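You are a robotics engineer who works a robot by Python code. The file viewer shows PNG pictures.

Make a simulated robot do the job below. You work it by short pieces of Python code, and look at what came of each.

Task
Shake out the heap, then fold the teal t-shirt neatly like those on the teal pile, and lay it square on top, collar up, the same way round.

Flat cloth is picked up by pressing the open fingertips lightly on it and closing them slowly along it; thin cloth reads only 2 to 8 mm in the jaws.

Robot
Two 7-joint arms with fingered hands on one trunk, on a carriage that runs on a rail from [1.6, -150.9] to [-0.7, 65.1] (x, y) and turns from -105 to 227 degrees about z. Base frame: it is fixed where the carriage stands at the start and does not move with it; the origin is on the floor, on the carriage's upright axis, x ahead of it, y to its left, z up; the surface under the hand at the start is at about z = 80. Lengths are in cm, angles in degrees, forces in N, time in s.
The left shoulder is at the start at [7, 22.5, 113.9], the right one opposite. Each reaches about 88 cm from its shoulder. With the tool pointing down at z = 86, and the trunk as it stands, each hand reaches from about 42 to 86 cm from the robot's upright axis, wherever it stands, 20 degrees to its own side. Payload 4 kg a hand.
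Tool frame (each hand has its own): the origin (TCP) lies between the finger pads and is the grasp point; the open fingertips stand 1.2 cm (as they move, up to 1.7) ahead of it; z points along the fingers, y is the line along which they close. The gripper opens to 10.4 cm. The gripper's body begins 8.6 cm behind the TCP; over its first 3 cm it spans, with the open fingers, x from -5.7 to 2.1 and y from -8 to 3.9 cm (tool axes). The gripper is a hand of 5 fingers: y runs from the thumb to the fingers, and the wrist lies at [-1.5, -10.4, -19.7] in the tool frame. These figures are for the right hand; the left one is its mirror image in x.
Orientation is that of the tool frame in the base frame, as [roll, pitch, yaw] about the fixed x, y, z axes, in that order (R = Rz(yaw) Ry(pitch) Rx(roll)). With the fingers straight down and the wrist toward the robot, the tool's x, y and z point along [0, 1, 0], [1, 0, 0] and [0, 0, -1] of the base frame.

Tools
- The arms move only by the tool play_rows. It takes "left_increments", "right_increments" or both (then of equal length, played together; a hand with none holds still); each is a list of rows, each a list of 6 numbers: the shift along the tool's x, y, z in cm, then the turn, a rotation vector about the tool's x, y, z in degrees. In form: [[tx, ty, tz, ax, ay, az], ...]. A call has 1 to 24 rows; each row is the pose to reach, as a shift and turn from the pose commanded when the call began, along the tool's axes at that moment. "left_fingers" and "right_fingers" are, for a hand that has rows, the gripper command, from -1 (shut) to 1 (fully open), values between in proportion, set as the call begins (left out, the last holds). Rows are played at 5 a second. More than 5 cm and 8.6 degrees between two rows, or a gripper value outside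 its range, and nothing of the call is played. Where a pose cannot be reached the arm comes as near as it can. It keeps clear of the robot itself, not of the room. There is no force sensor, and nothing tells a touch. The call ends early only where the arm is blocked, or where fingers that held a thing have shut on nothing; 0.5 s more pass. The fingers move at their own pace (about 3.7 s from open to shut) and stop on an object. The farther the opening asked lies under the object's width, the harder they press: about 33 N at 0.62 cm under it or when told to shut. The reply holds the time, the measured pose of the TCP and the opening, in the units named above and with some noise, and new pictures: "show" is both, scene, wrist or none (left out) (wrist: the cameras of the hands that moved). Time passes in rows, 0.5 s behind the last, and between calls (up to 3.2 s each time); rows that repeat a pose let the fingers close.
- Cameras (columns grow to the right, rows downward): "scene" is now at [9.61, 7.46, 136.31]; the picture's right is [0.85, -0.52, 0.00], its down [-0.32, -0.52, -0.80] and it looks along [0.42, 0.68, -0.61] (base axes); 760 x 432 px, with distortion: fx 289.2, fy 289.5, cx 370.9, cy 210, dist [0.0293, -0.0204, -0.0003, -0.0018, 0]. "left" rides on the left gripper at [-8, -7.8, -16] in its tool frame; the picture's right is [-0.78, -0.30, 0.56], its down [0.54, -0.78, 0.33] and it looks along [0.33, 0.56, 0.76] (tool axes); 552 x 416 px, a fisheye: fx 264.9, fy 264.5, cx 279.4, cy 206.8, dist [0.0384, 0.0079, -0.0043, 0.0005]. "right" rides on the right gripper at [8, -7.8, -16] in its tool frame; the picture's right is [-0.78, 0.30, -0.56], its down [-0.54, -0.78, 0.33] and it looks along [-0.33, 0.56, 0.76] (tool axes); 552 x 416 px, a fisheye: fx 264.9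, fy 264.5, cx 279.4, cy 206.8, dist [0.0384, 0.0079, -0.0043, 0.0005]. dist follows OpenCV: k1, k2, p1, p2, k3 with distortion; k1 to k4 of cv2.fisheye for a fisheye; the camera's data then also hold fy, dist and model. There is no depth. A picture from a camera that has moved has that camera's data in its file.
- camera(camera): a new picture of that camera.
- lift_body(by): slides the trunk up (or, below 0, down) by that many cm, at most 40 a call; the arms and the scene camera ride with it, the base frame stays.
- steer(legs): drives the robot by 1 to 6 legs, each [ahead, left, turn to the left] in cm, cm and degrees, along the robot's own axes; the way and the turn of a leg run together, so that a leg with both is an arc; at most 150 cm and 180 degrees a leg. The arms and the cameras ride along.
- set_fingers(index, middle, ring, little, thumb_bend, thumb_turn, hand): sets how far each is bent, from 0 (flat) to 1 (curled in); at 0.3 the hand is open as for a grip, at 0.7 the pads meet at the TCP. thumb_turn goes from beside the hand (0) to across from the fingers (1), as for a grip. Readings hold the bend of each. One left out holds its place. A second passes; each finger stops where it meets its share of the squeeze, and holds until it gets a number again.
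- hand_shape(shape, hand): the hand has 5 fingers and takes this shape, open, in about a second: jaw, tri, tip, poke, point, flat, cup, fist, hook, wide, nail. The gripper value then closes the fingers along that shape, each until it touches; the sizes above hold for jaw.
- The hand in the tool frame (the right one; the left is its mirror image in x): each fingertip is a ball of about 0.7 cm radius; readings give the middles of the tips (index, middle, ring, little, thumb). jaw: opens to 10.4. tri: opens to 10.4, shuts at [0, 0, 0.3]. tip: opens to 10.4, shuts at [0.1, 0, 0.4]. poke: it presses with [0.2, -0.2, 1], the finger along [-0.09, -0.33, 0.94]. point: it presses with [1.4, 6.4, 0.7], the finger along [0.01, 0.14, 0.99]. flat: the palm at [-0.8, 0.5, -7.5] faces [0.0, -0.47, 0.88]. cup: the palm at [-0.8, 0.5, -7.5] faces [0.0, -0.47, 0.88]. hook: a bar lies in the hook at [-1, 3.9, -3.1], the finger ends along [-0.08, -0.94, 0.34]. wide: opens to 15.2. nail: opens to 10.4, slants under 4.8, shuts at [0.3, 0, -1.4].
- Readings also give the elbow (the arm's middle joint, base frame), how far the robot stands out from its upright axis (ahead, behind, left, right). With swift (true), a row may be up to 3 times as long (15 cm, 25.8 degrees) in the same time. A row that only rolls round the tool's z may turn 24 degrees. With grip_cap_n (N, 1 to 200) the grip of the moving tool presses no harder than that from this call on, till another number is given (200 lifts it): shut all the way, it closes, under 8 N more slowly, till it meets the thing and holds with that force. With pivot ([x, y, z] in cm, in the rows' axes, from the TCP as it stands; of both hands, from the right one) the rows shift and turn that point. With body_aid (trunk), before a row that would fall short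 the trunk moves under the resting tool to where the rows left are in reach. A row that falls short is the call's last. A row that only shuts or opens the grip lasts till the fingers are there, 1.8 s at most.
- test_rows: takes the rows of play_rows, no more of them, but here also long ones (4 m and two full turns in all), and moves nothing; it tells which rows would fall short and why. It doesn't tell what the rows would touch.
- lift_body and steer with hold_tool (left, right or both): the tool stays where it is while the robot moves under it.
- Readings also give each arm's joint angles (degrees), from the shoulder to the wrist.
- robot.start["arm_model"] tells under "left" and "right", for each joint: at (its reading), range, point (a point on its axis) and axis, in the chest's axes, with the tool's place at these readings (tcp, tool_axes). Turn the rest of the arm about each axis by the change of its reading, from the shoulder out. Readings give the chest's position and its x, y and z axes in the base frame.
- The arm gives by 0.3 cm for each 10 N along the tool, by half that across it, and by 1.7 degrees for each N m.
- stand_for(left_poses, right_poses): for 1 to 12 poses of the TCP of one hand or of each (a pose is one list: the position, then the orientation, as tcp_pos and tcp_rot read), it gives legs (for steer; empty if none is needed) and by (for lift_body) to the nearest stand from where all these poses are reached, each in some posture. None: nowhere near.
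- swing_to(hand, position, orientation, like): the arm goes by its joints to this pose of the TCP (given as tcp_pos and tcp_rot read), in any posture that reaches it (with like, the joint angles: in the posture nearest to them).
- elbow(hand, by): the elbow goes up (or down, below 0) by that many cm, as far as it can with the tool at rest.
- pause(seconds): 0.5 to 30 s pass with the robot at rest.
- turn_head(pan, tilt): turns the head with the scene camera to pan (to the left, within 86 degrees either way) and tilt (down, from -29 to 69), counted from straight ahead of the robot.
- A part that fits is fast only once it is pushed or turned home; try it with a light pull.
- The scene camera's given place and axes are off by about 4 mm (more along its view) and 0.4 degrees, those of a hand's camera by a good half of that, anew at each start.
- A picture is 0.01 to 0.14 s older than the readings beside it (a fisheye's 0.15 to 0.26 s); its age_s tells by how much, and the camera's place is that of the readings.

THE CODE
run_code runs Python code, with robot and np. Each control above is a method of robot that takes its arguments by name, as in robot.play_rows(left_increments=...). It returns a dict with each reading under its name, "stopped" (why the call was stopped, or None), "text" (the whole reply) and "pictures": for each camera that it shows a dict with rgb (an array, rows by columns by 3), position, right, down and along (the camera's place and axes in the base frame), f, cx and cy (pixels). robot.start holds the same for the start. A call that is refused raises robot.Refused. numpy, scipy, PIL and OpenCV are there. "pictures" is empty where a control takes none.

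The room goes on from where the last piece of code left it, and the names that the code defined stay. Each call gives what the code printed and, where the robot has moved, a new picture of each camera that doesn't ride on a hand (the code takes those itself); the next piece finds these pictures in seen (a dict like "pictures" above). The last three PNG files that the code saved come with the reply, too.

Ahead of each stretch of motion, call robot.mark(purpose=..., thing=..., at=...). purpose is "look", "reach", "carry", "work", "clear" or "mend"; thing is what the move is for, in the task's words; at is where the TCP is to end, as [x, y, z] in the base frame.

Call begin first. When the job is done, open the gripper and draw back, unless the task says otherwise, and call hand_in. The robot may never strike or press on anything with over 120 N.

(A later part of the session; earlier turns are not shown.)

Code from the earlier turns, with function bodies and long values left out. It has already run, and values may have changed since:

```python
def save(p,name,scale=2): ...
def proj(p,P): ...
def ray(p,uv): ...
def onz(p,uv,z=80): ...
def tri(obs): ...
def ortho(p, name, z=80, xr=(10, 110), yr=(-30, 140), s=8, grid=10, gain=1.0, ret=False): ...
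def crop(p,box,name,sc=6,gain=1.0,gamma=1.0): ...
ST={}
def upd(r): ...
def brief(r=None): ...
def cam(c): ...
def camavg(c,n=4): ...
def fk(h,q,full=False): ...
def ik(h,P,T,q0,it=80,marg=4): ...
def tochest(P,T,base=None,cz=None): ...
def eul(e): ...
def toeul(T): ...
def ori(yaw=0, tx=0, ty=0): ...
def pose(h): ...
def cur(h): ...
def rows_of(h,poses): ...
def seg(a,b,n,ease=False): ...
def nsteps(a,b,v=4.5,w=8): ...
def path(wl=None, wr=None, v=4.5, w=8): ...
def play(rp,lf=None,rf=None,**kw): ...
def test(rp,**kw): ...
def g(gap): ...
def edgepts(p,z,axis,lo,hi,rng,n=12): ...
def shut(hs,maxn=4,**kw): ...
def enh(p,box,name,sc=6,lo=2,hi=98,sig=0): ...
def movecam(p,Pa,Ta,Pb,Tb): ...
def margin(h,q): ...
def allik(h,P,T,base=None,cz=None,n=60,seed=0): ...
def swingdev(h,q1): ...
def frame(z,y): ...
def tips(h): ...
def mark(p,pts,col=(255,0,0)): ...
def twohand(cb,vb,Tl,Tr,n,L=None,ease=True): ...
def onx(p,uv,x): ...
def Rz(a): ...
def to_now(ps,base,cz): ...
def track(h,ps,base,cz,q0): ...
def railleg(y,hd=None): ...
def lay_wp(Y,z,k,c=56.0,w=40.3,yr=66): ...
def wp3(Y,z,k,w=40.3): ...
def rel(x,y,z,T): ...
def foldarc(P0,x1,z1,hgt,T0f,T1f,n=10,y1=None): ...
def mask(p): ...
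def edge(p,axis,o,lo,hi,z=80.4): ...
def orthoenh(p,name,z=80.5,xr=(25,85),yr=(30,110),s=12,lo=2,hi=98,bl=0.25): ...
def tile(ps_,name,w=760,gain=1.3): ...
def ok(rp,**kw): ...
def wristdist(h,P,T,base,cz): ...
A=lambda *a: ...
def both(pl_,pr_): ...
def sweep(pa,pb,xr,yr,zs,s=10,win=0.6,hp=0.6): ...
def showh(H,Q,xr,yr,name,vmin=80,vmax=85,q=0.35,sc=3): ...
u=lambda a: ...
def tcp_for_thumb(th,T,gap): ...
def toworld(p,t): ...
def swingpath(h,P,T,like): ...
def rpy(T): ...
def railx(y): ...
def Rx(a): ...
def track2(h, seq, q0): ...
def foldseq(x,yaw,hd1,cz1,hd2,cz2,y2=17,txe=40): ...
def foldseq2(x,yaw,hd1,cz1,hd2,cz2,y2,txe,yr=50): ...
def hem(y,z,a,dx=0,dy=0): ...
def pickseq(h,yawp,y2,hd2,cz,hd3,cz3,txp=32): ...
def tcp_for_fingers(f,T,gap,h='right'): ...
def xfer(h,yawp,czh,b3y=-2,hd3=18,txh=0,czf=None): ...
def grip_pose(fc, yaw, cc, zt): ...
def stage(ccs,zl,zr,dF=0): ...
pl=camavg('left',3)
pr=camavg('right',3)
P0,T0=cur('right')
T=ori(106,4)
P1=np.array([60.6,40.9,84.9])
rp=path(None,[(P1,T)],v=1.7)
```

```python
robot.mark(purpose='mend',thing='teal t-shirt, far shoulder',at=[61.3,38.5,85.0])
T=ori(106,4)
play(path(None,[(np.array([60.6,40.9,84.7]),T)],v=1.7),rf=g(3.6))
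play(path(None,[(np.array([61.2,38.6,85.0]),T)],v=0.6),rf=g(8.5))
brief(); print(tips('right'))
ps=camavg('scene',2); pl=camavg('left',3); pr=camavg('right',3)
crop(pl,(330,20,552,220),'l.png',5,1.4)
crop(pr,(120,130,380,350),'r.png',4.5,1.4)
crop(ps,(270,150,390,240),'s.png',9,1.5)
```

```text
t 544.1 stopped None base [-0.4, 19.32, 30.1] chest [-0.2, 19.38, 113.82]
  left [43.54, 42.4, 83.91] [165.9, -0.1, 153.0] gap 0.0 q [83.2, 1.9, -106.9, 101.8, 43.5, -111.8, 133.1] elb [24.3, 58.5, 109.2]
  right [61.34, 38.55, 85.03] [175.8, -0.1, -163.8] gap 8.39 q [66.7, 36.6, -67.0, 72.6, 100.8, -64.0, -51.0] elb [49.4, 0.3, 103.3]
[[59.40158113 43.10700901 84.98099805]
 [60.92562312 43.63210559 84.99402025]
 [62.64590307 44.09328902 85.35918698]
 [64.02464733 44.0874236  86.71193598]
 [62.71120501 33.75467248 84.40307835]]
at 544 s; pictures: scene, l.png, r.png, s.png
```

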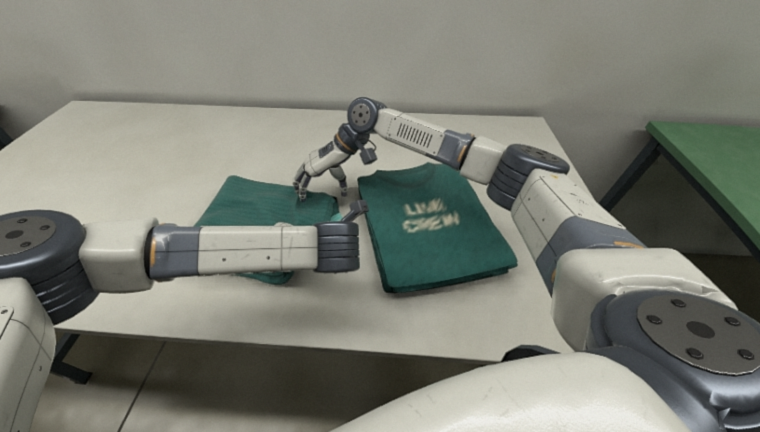

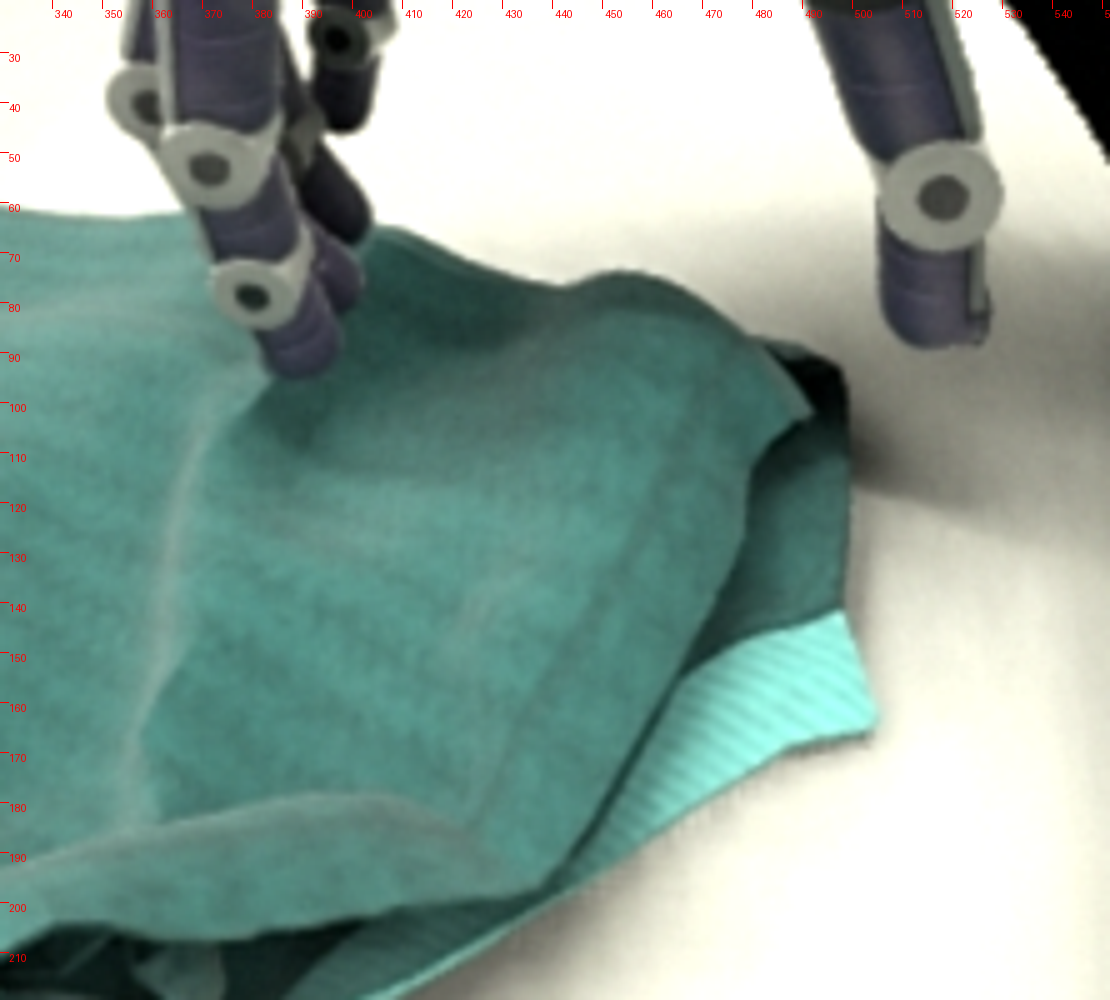

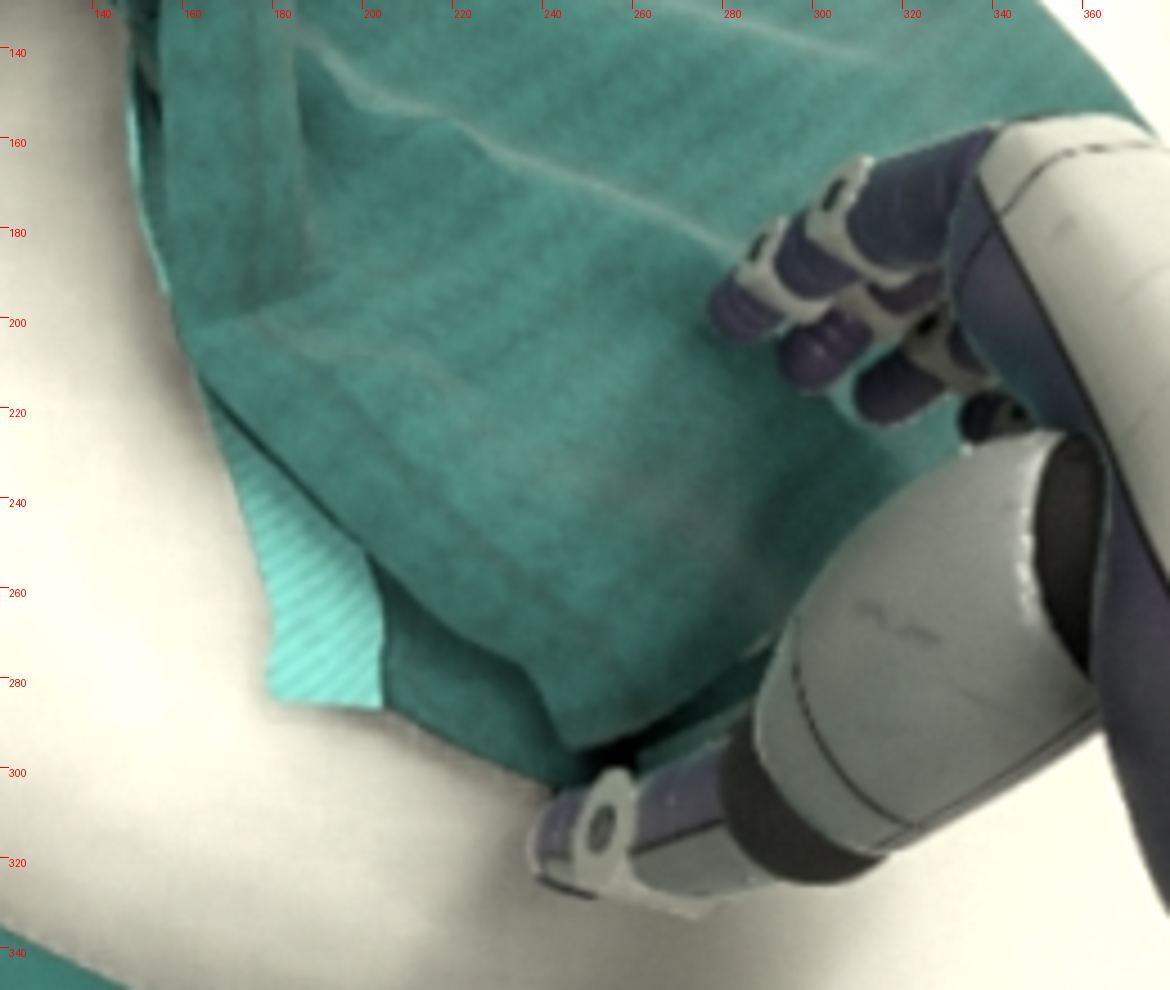

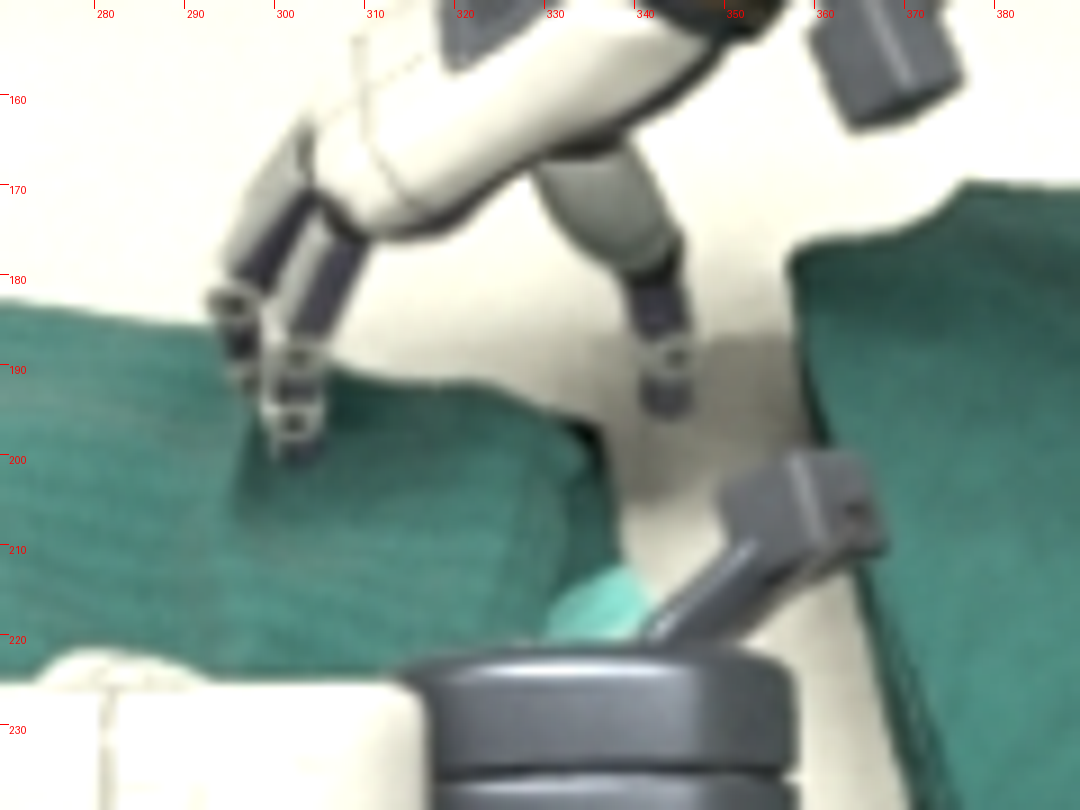

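```python
print('hem corner',tri([(pl,(492,102)),(pr,(247,296))]))
print('hem',tri([(pl,(479.5,113)),(pr,(236,278))]))
print('collar seam',tri([(pl,(498.5,141.5)),(pr,(204.5,287))]))
print('collar tip',tri([(pl,(505,165)),(pr,(180,284))]))
eL=[(498.5,135),(498.7,125),(499,115),(499.3,105),(499,97),(497,93)]
eR=np.array([(204.5,287),(215,292),(225,297),(235,301.5),(243,304.5),(255,308)])
t=np.linspace(0,len(eR)-1,100); eRi=np.c_[np.interp(t,np.arange(len(eR)),eR[:,0]),np.interp(t,np.arange(len(eR)),eR[:,1])]
for a in eL:
    best=[tri([(pl,a),(pr,tuple(b))]) for b in eRi]
    i=int(np.argmin([np.max(np.abs(x[1])) for x in best])); print(a,np.round(best[i][0],2),np.round(best[i][1],2),eRi[i].round(1))
H,Q=sweep(pl,pr,(38,70),(32,74),np.arange(79.5,87,0.15),win=15)
showh(H,Q,(38,70),(32,74),'s.png',vmax=6)
print(H.shape)
```

```text
hem corner (array([62.21203111, 35.76610578, 82.40571873]), array([0.04, 0.04]))
hem (array([60.65723762, 36.25214551, 82.47782132]), array([0., 0.]))
collar seam (array([59.47828901, 34.44435189, 81.16176501]), array([0.04, 0.04]))
collar tip (array([58.00465016, 33.43635382, 80.60209194]), array([0.06, 0.06]))
(498.5, 135) [59.81 34.5  81.47] [0. 0.] [209.3 289.3]
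(498.7, 125) [60.81 34.81 81.48] [0. 0.] [221.2 295.1]
(499, 115) [61.77 35.08 81.58] [0. 0.] [232.8 300.5]
(499.3, 105) [62.49 35.25 81.96] [0. 0.] [242.9 304.5]
(499, 97) [62.98 35.37 82.35] [0. 0.] [250.8 306.8]
(497, 93) [63.3  35.56 82.44] [0.07 0.07] [255. 308.]
(320, 420)
at 544 s; pictures: s.png
```

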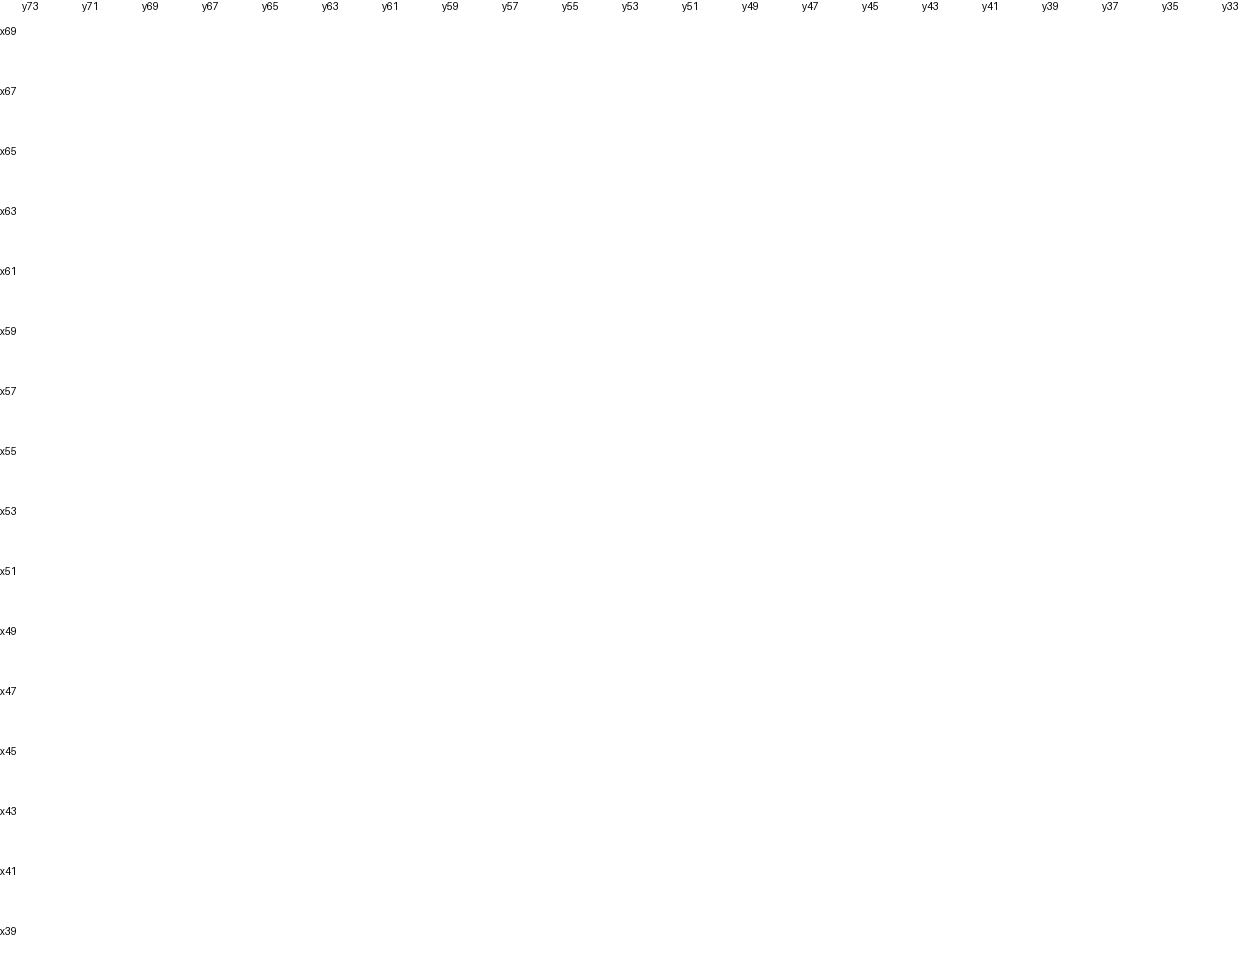

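```python
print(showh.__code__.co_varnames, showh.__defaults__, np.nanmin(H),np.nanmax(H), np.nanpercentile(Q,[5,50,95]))
showh(H,Q,(38,70),(32,74),'s.png',vmax=86.5)
ortho(ps,'l.png',z=82,xr=(32,75),yr=(28,78),s=18,grid=5,gain=1.2)
ortho(pr,'r.png',z=82.5,xr=(32,75),yr=(28,78),s=18,grid=5,gain=1.2)
```

```text
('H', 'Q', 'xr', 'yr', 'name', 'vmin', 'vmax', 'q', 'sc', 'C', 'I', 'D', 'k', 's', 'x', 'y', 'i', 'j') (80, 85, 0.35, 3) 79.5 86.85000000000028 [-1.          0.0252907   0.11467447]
at 544 s; pictures: s.png, l.png, r.png
```

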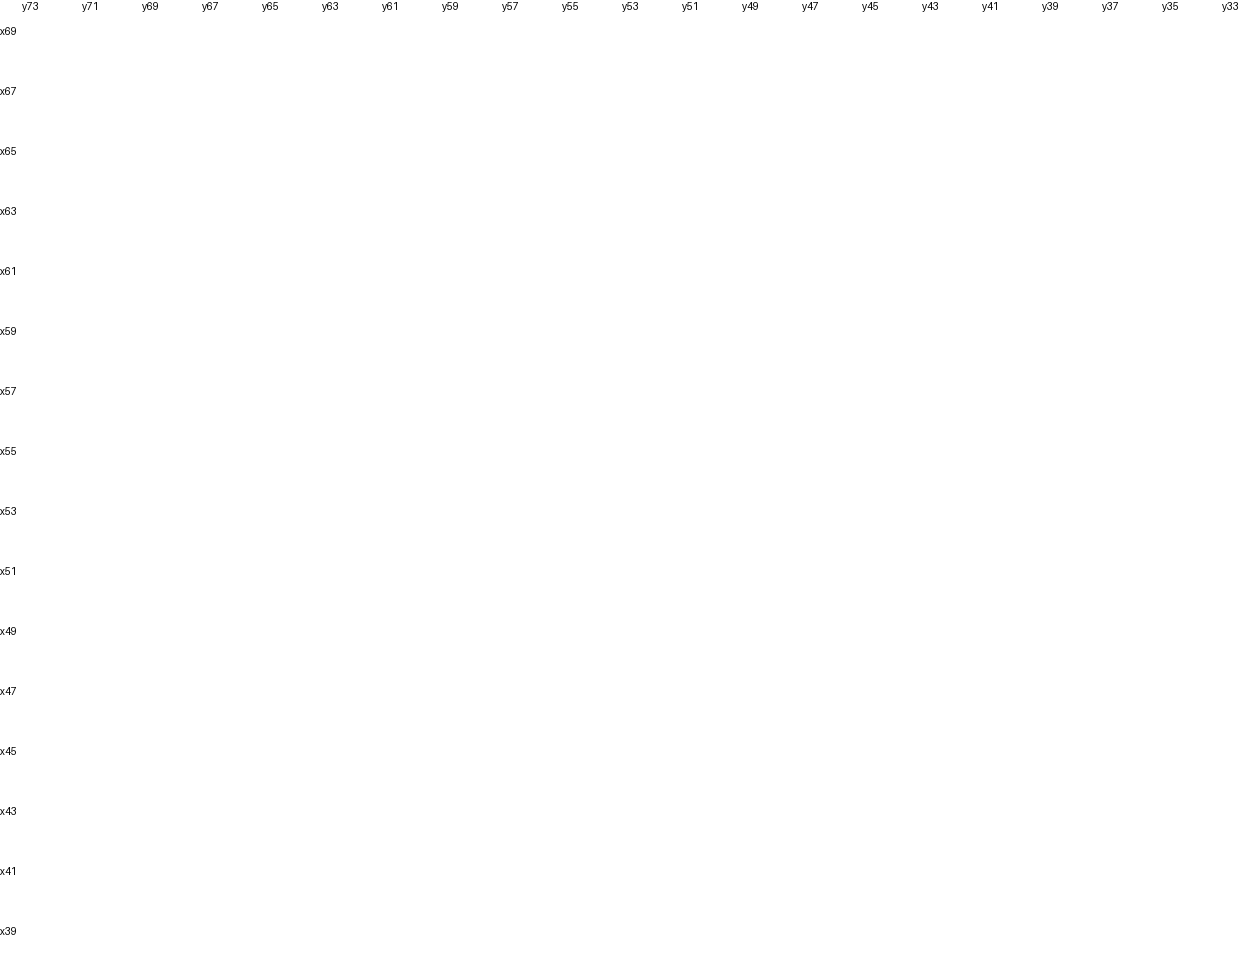

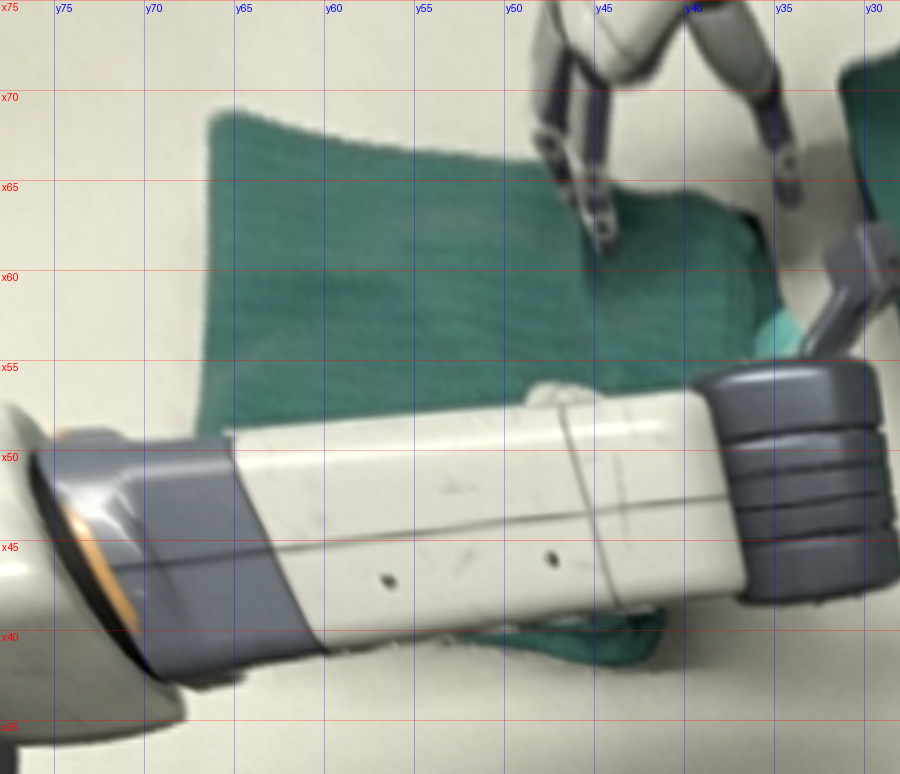

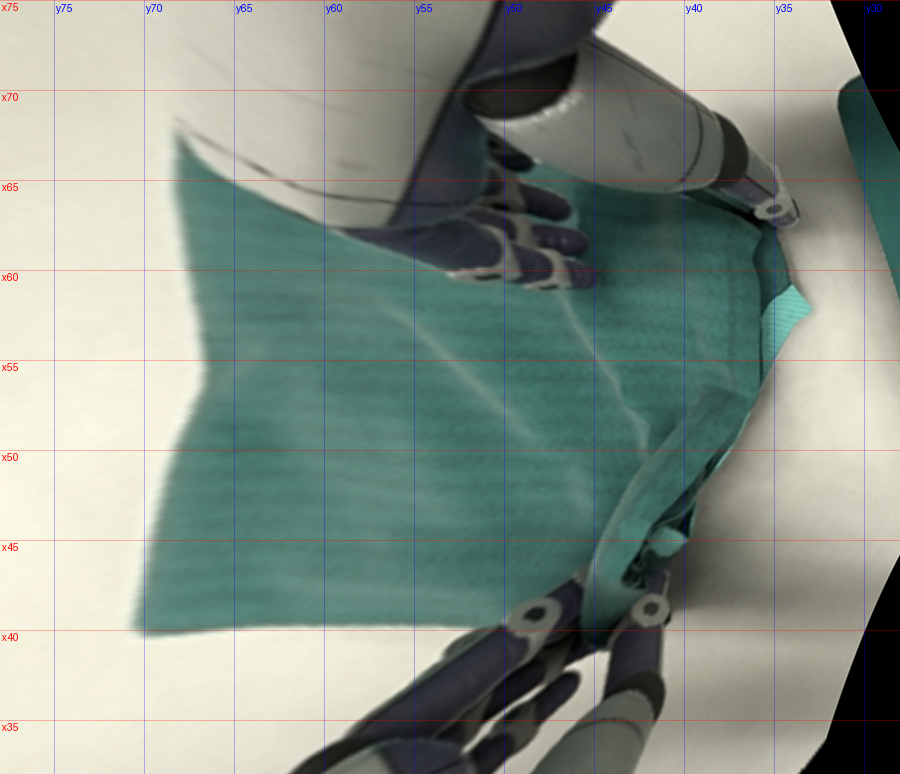

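```python
def tpose(th,yaw,gap,zf):
    d=gap+1.6
    tx=np.degrees(np.arcsin(np.clip((zf-th[2]+0.1)/d,-0.5,0.5)))
    T=ori(yaw,tx); return tcp_for_thumb(np.array(th,float),T,gap),T
P,T=tpose((63.0,33.6,80.7),106,6.6,82.0)
print(P,rpy(T))
Pm,Tm=tpose((63.05,33.4,83.0),106,7.2,84.0)
robot.mark(purpose='mend',thing='teal t-shirt, far shoulder',at=[round(float(x),1) for x in P])
rp=path(None,[(Pm,Tm),(P,T)],v=0.8)
print(ok(rp))
play(rp,rf=g(6.6))
brief(); print(tips('right'))
ps=camavg('scene',2); pl=camavg('left',3); pr=camavg('right',3)
crop(pl,(390,40,540,190),'l.png',7,1.5)
crop(pr,(140,170,340,350),'r.png',5.5,1.4)
crop(ps,(280,150,380,240),'s.png',9,1.5)
```

```text
[61.90059768 37.43407154 81.69559527] [170.169635220036, 0.0, -164.00000000000003]
(True, 'every row is in reach')
t 545.7 stopped None base [-0.4, 19.32, 30.1] chest [-0.22, 19.38, 113.83]
  left [43.52, 42.4, 83.92] [165.8, -0.1, 153.0] gap 0.0 q [83.2, 1.9, -106.9, 101.8, 43.5, -111.8, 133.1] elb [24.3, 58.5, 109.2]
  right [62.04, 37.43, 81.88] [170.0, 0.3, -163.8] gap 6.62 q [60.4, 37.9, -63.0, 70.2, 105.2, -60.6, -60.4] elb [48.3, -1.1, 100.8]
[[60.35713072 41.06546075 82.21981779]
 [62.01423755 41.59817117 82.23761066]
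 [63.61241311 42.11200227 82.6101861 ]
 [64.96269535 42.42423685 83.80209527]
 [63.08942087 33.65865956 80.81383531]]
at 546 s; pictures: scene, l.png, r.png, s.png
```

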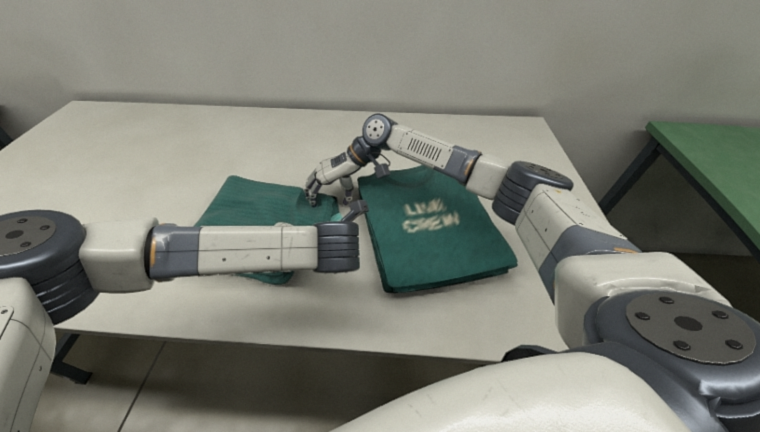

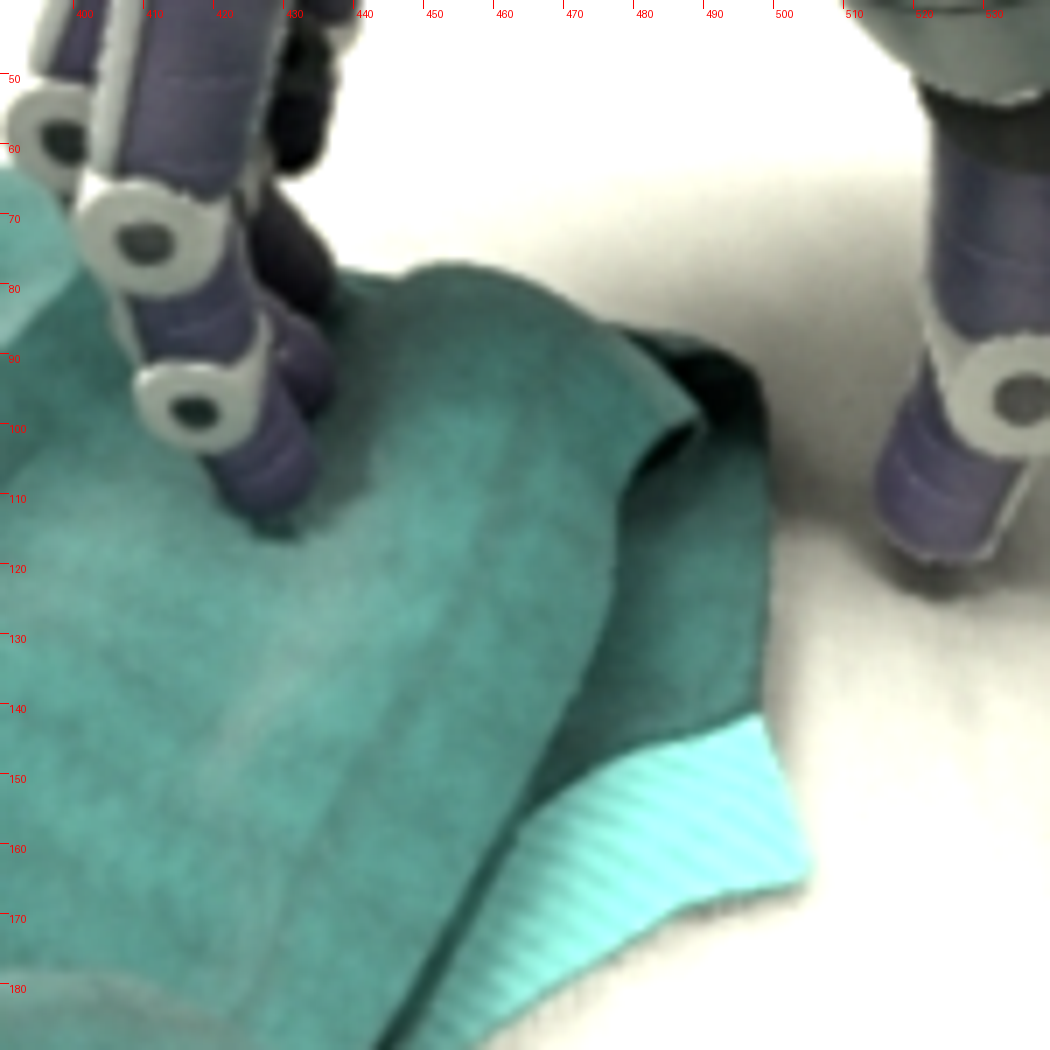

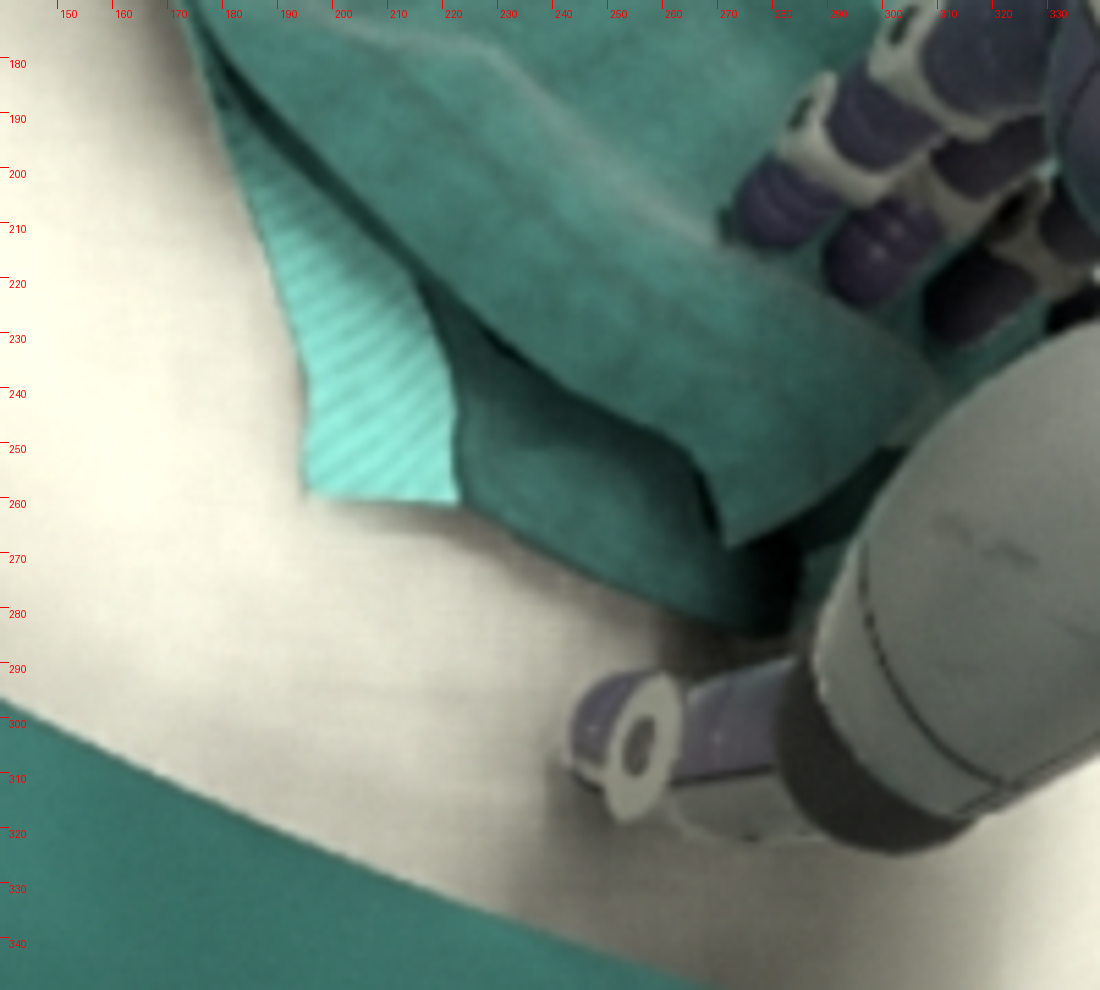

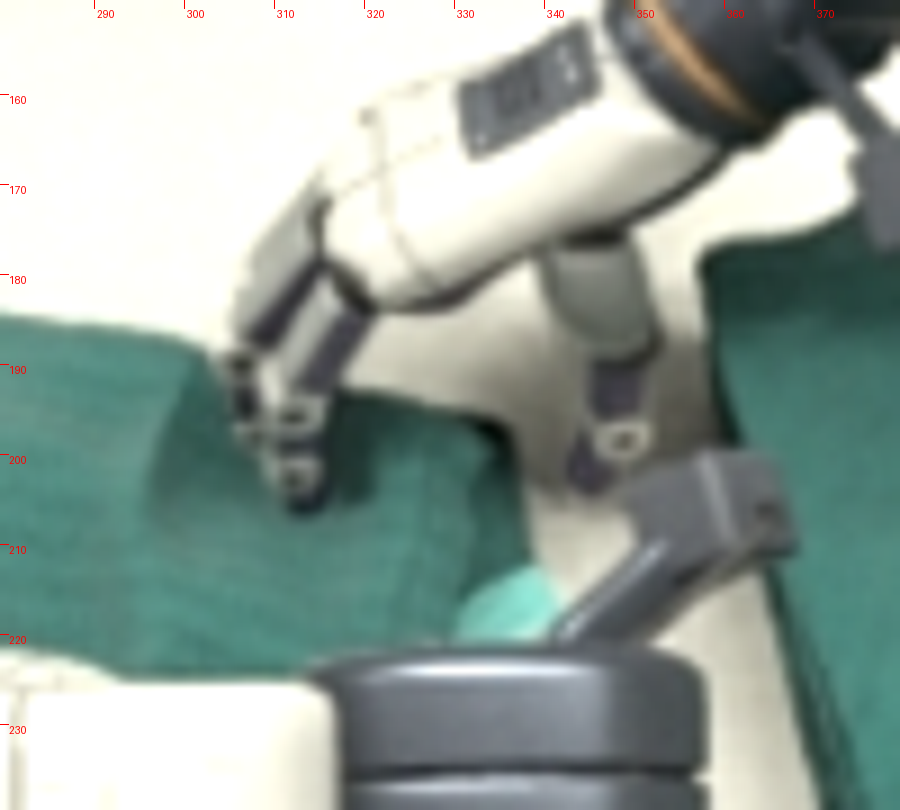

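```python
th=np.array([63.0,33.6,80.55])+3.3*np.r_[u(106)[:2],0]
P,T=tpose(th,106,3.4,81.65)
print(P,rpy(T))
robot.mark(purpose='mend',thing='teal t-shirt, far shoulder',at=[round(float(x),1) for x in P])
P0,T0=cur('right')
rp={'right':seg((P0,T0),(P,T),5)}
play(rp,rf=g(3.4))
brief(); print(tips('right'))
ps=camavg('scene',2); pl=camavg('left',3); pr=camavg('right',3)
crop(pl,(390,40,540,190),'l.png',7,1.5)
crop(pr,(140,170,340,350),'r.png',5.5,1.4)
crop(ps,(280,150,380,240),'s.png',9,1.5)
```

```text
[61.44128944 39.03586974 81.44123187] [166.1134596373709, 0.0, -164.00000000000003]
t 547.1 stopped None base [-0.4, 19.32, 30.1] chest [-0.25, 19.39, 113.82]
  left [43.5, 42.41, 83.93] [165.8, 0.0, 153.0] gap 0.0 q [83.2, 1.8, -106.9, 101.8, 43.5, -111.8, 133.1] elb [24.3, 58.5, 109.2]
  right [61.57, 39.03, 81.53] [166.1, 0.1, -163.8] gap 2.11 q [58.4, 36.2, -61.0, 68.5, 107.4, -59.2, -63.3] elb [47.9, -0.4, 99.7]
[[60.64203252 40.14465759 81.61071437]
 [62.20710916 40.85165944 81.50881483]
 [63.84194569 41.27960325 81.90235467]
 [65.26370593 41.50376558 83.13736442]
 [61.6103745  38.24606541 81.49512233]]
at 548 s; pictures: scene, l.png, r.png, s.png
```

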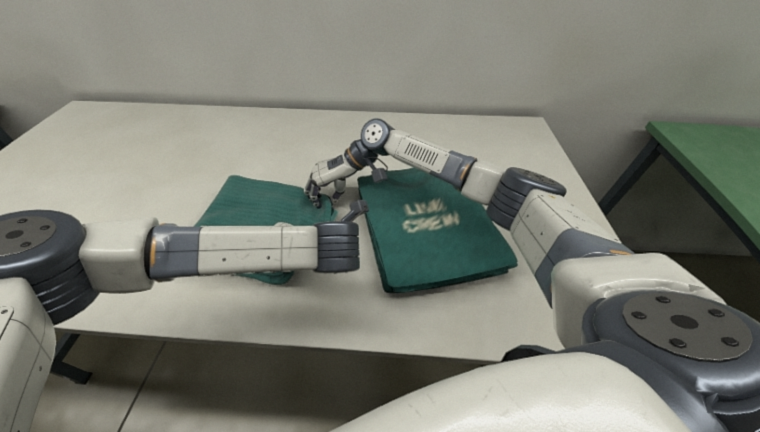

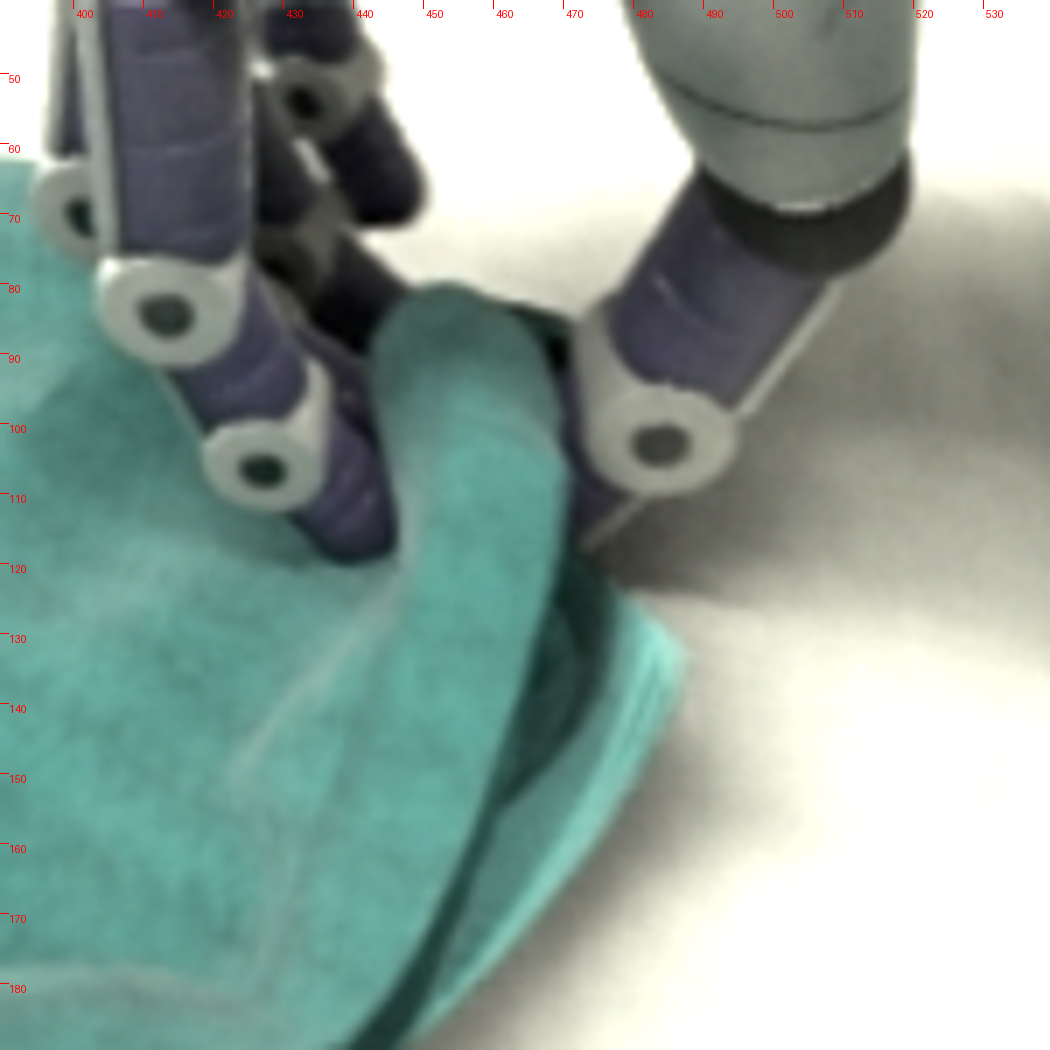

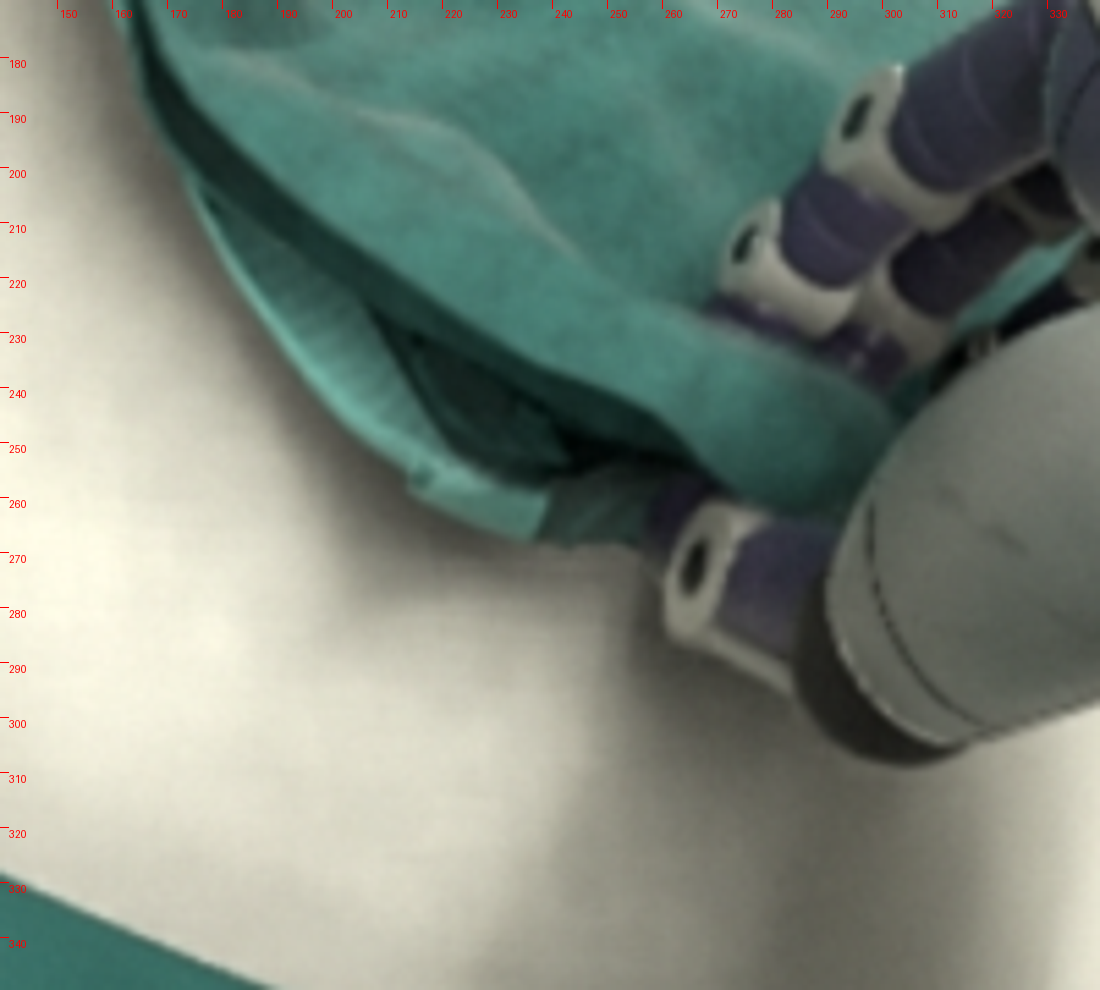

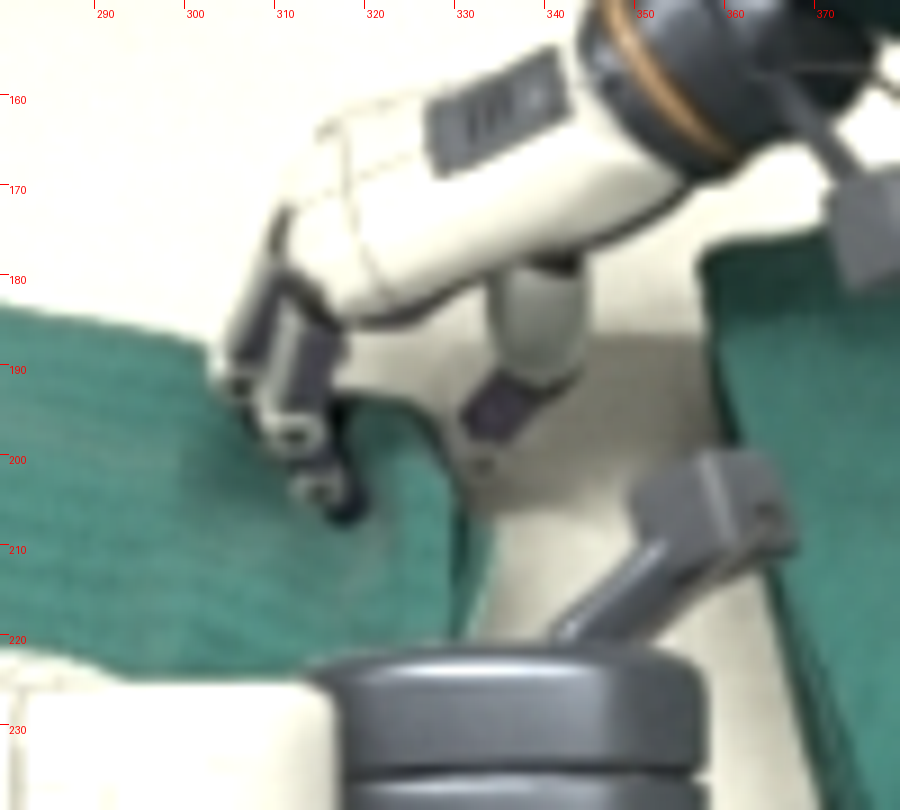

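```python
robot.mark(purpose='mend',thing='teal t-shirt, far shoulder',at=[61.3,39.8,84.0])
shut(['right'],2)
print(tips('right'))
P,T=cur('right')
play(path(None,[(np.array([61.3,39.9,84.2]),ori(106,14))],v=0.8))
brief(); print(tips('right')); print(np.round(ST['right_fingertips'],2))
ps=camavg('scene',2); pl=camavg('left',3); pr=camavg('right',3)
crop(pl,(240,20,540,300),'l.png',4,1.4)
crop(pr,(80,10,360,330),'r.png',3.5,1.4)
```

```text
right gap 0.51 [0.68, 0.69, 0.7, 0.71, 0.67, 1.0] [[0.5, 0.94, 0.37], [-1.03, 0.99, 0.31], [-2.83, 0.52, 0.14], [-4.27, 0.57, -1.13], [0.11, -0.71, 0.02]]
[[60.76935859 39.85134422 81.56840093]
 [62.2281079  40.31320776 81.64411427]
 [64.09514087 40.34108799 81.70077632]
 [65.54630974 40.49361615 82.94971349]
 [61.61696871 38.34306108 81.5072531 ]]
t 550.5 stopped None base [-0.4, 19.32, 30.1] chest [-0.19, 19.4, 113.79]
  left [43.54, 42.41, 83.92] [165.9, -0.1, 153.0] gap 0.0 q [83.2, 1.9, -106.8, 101.9, 43.5, -111.9, 133.1] elb [24.3, 58.5, 109.2]
  right [61.44, 39.81, 84.17] [166.2, 0.0, -163.8] gap 0.08 q [61.6, 36.5, -62.5, 70.2, 107.7, -59.7, -59.8] elb [48.5, -0.2, 101.1]
[[60.72528172 40.62127839 83.83368891]
 [62.18910761 40.92342864 83.97969906]
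 [64.09982694 40.69097787 84.08225791]
 [65.61547059 40.92230055 85.40249051]
 [61.61791018 39.05425541 83.76330836]]
[[ 0.46  0.87  0.56]
 [-1.03  0.79  0.39]
 [-2.8   0.08  0.11]
 [-4.32  0.2  -1.22]
 [ 0.04 -0.85  0.21]]
at 550 s; pictures: scene, l.png, r.png
```

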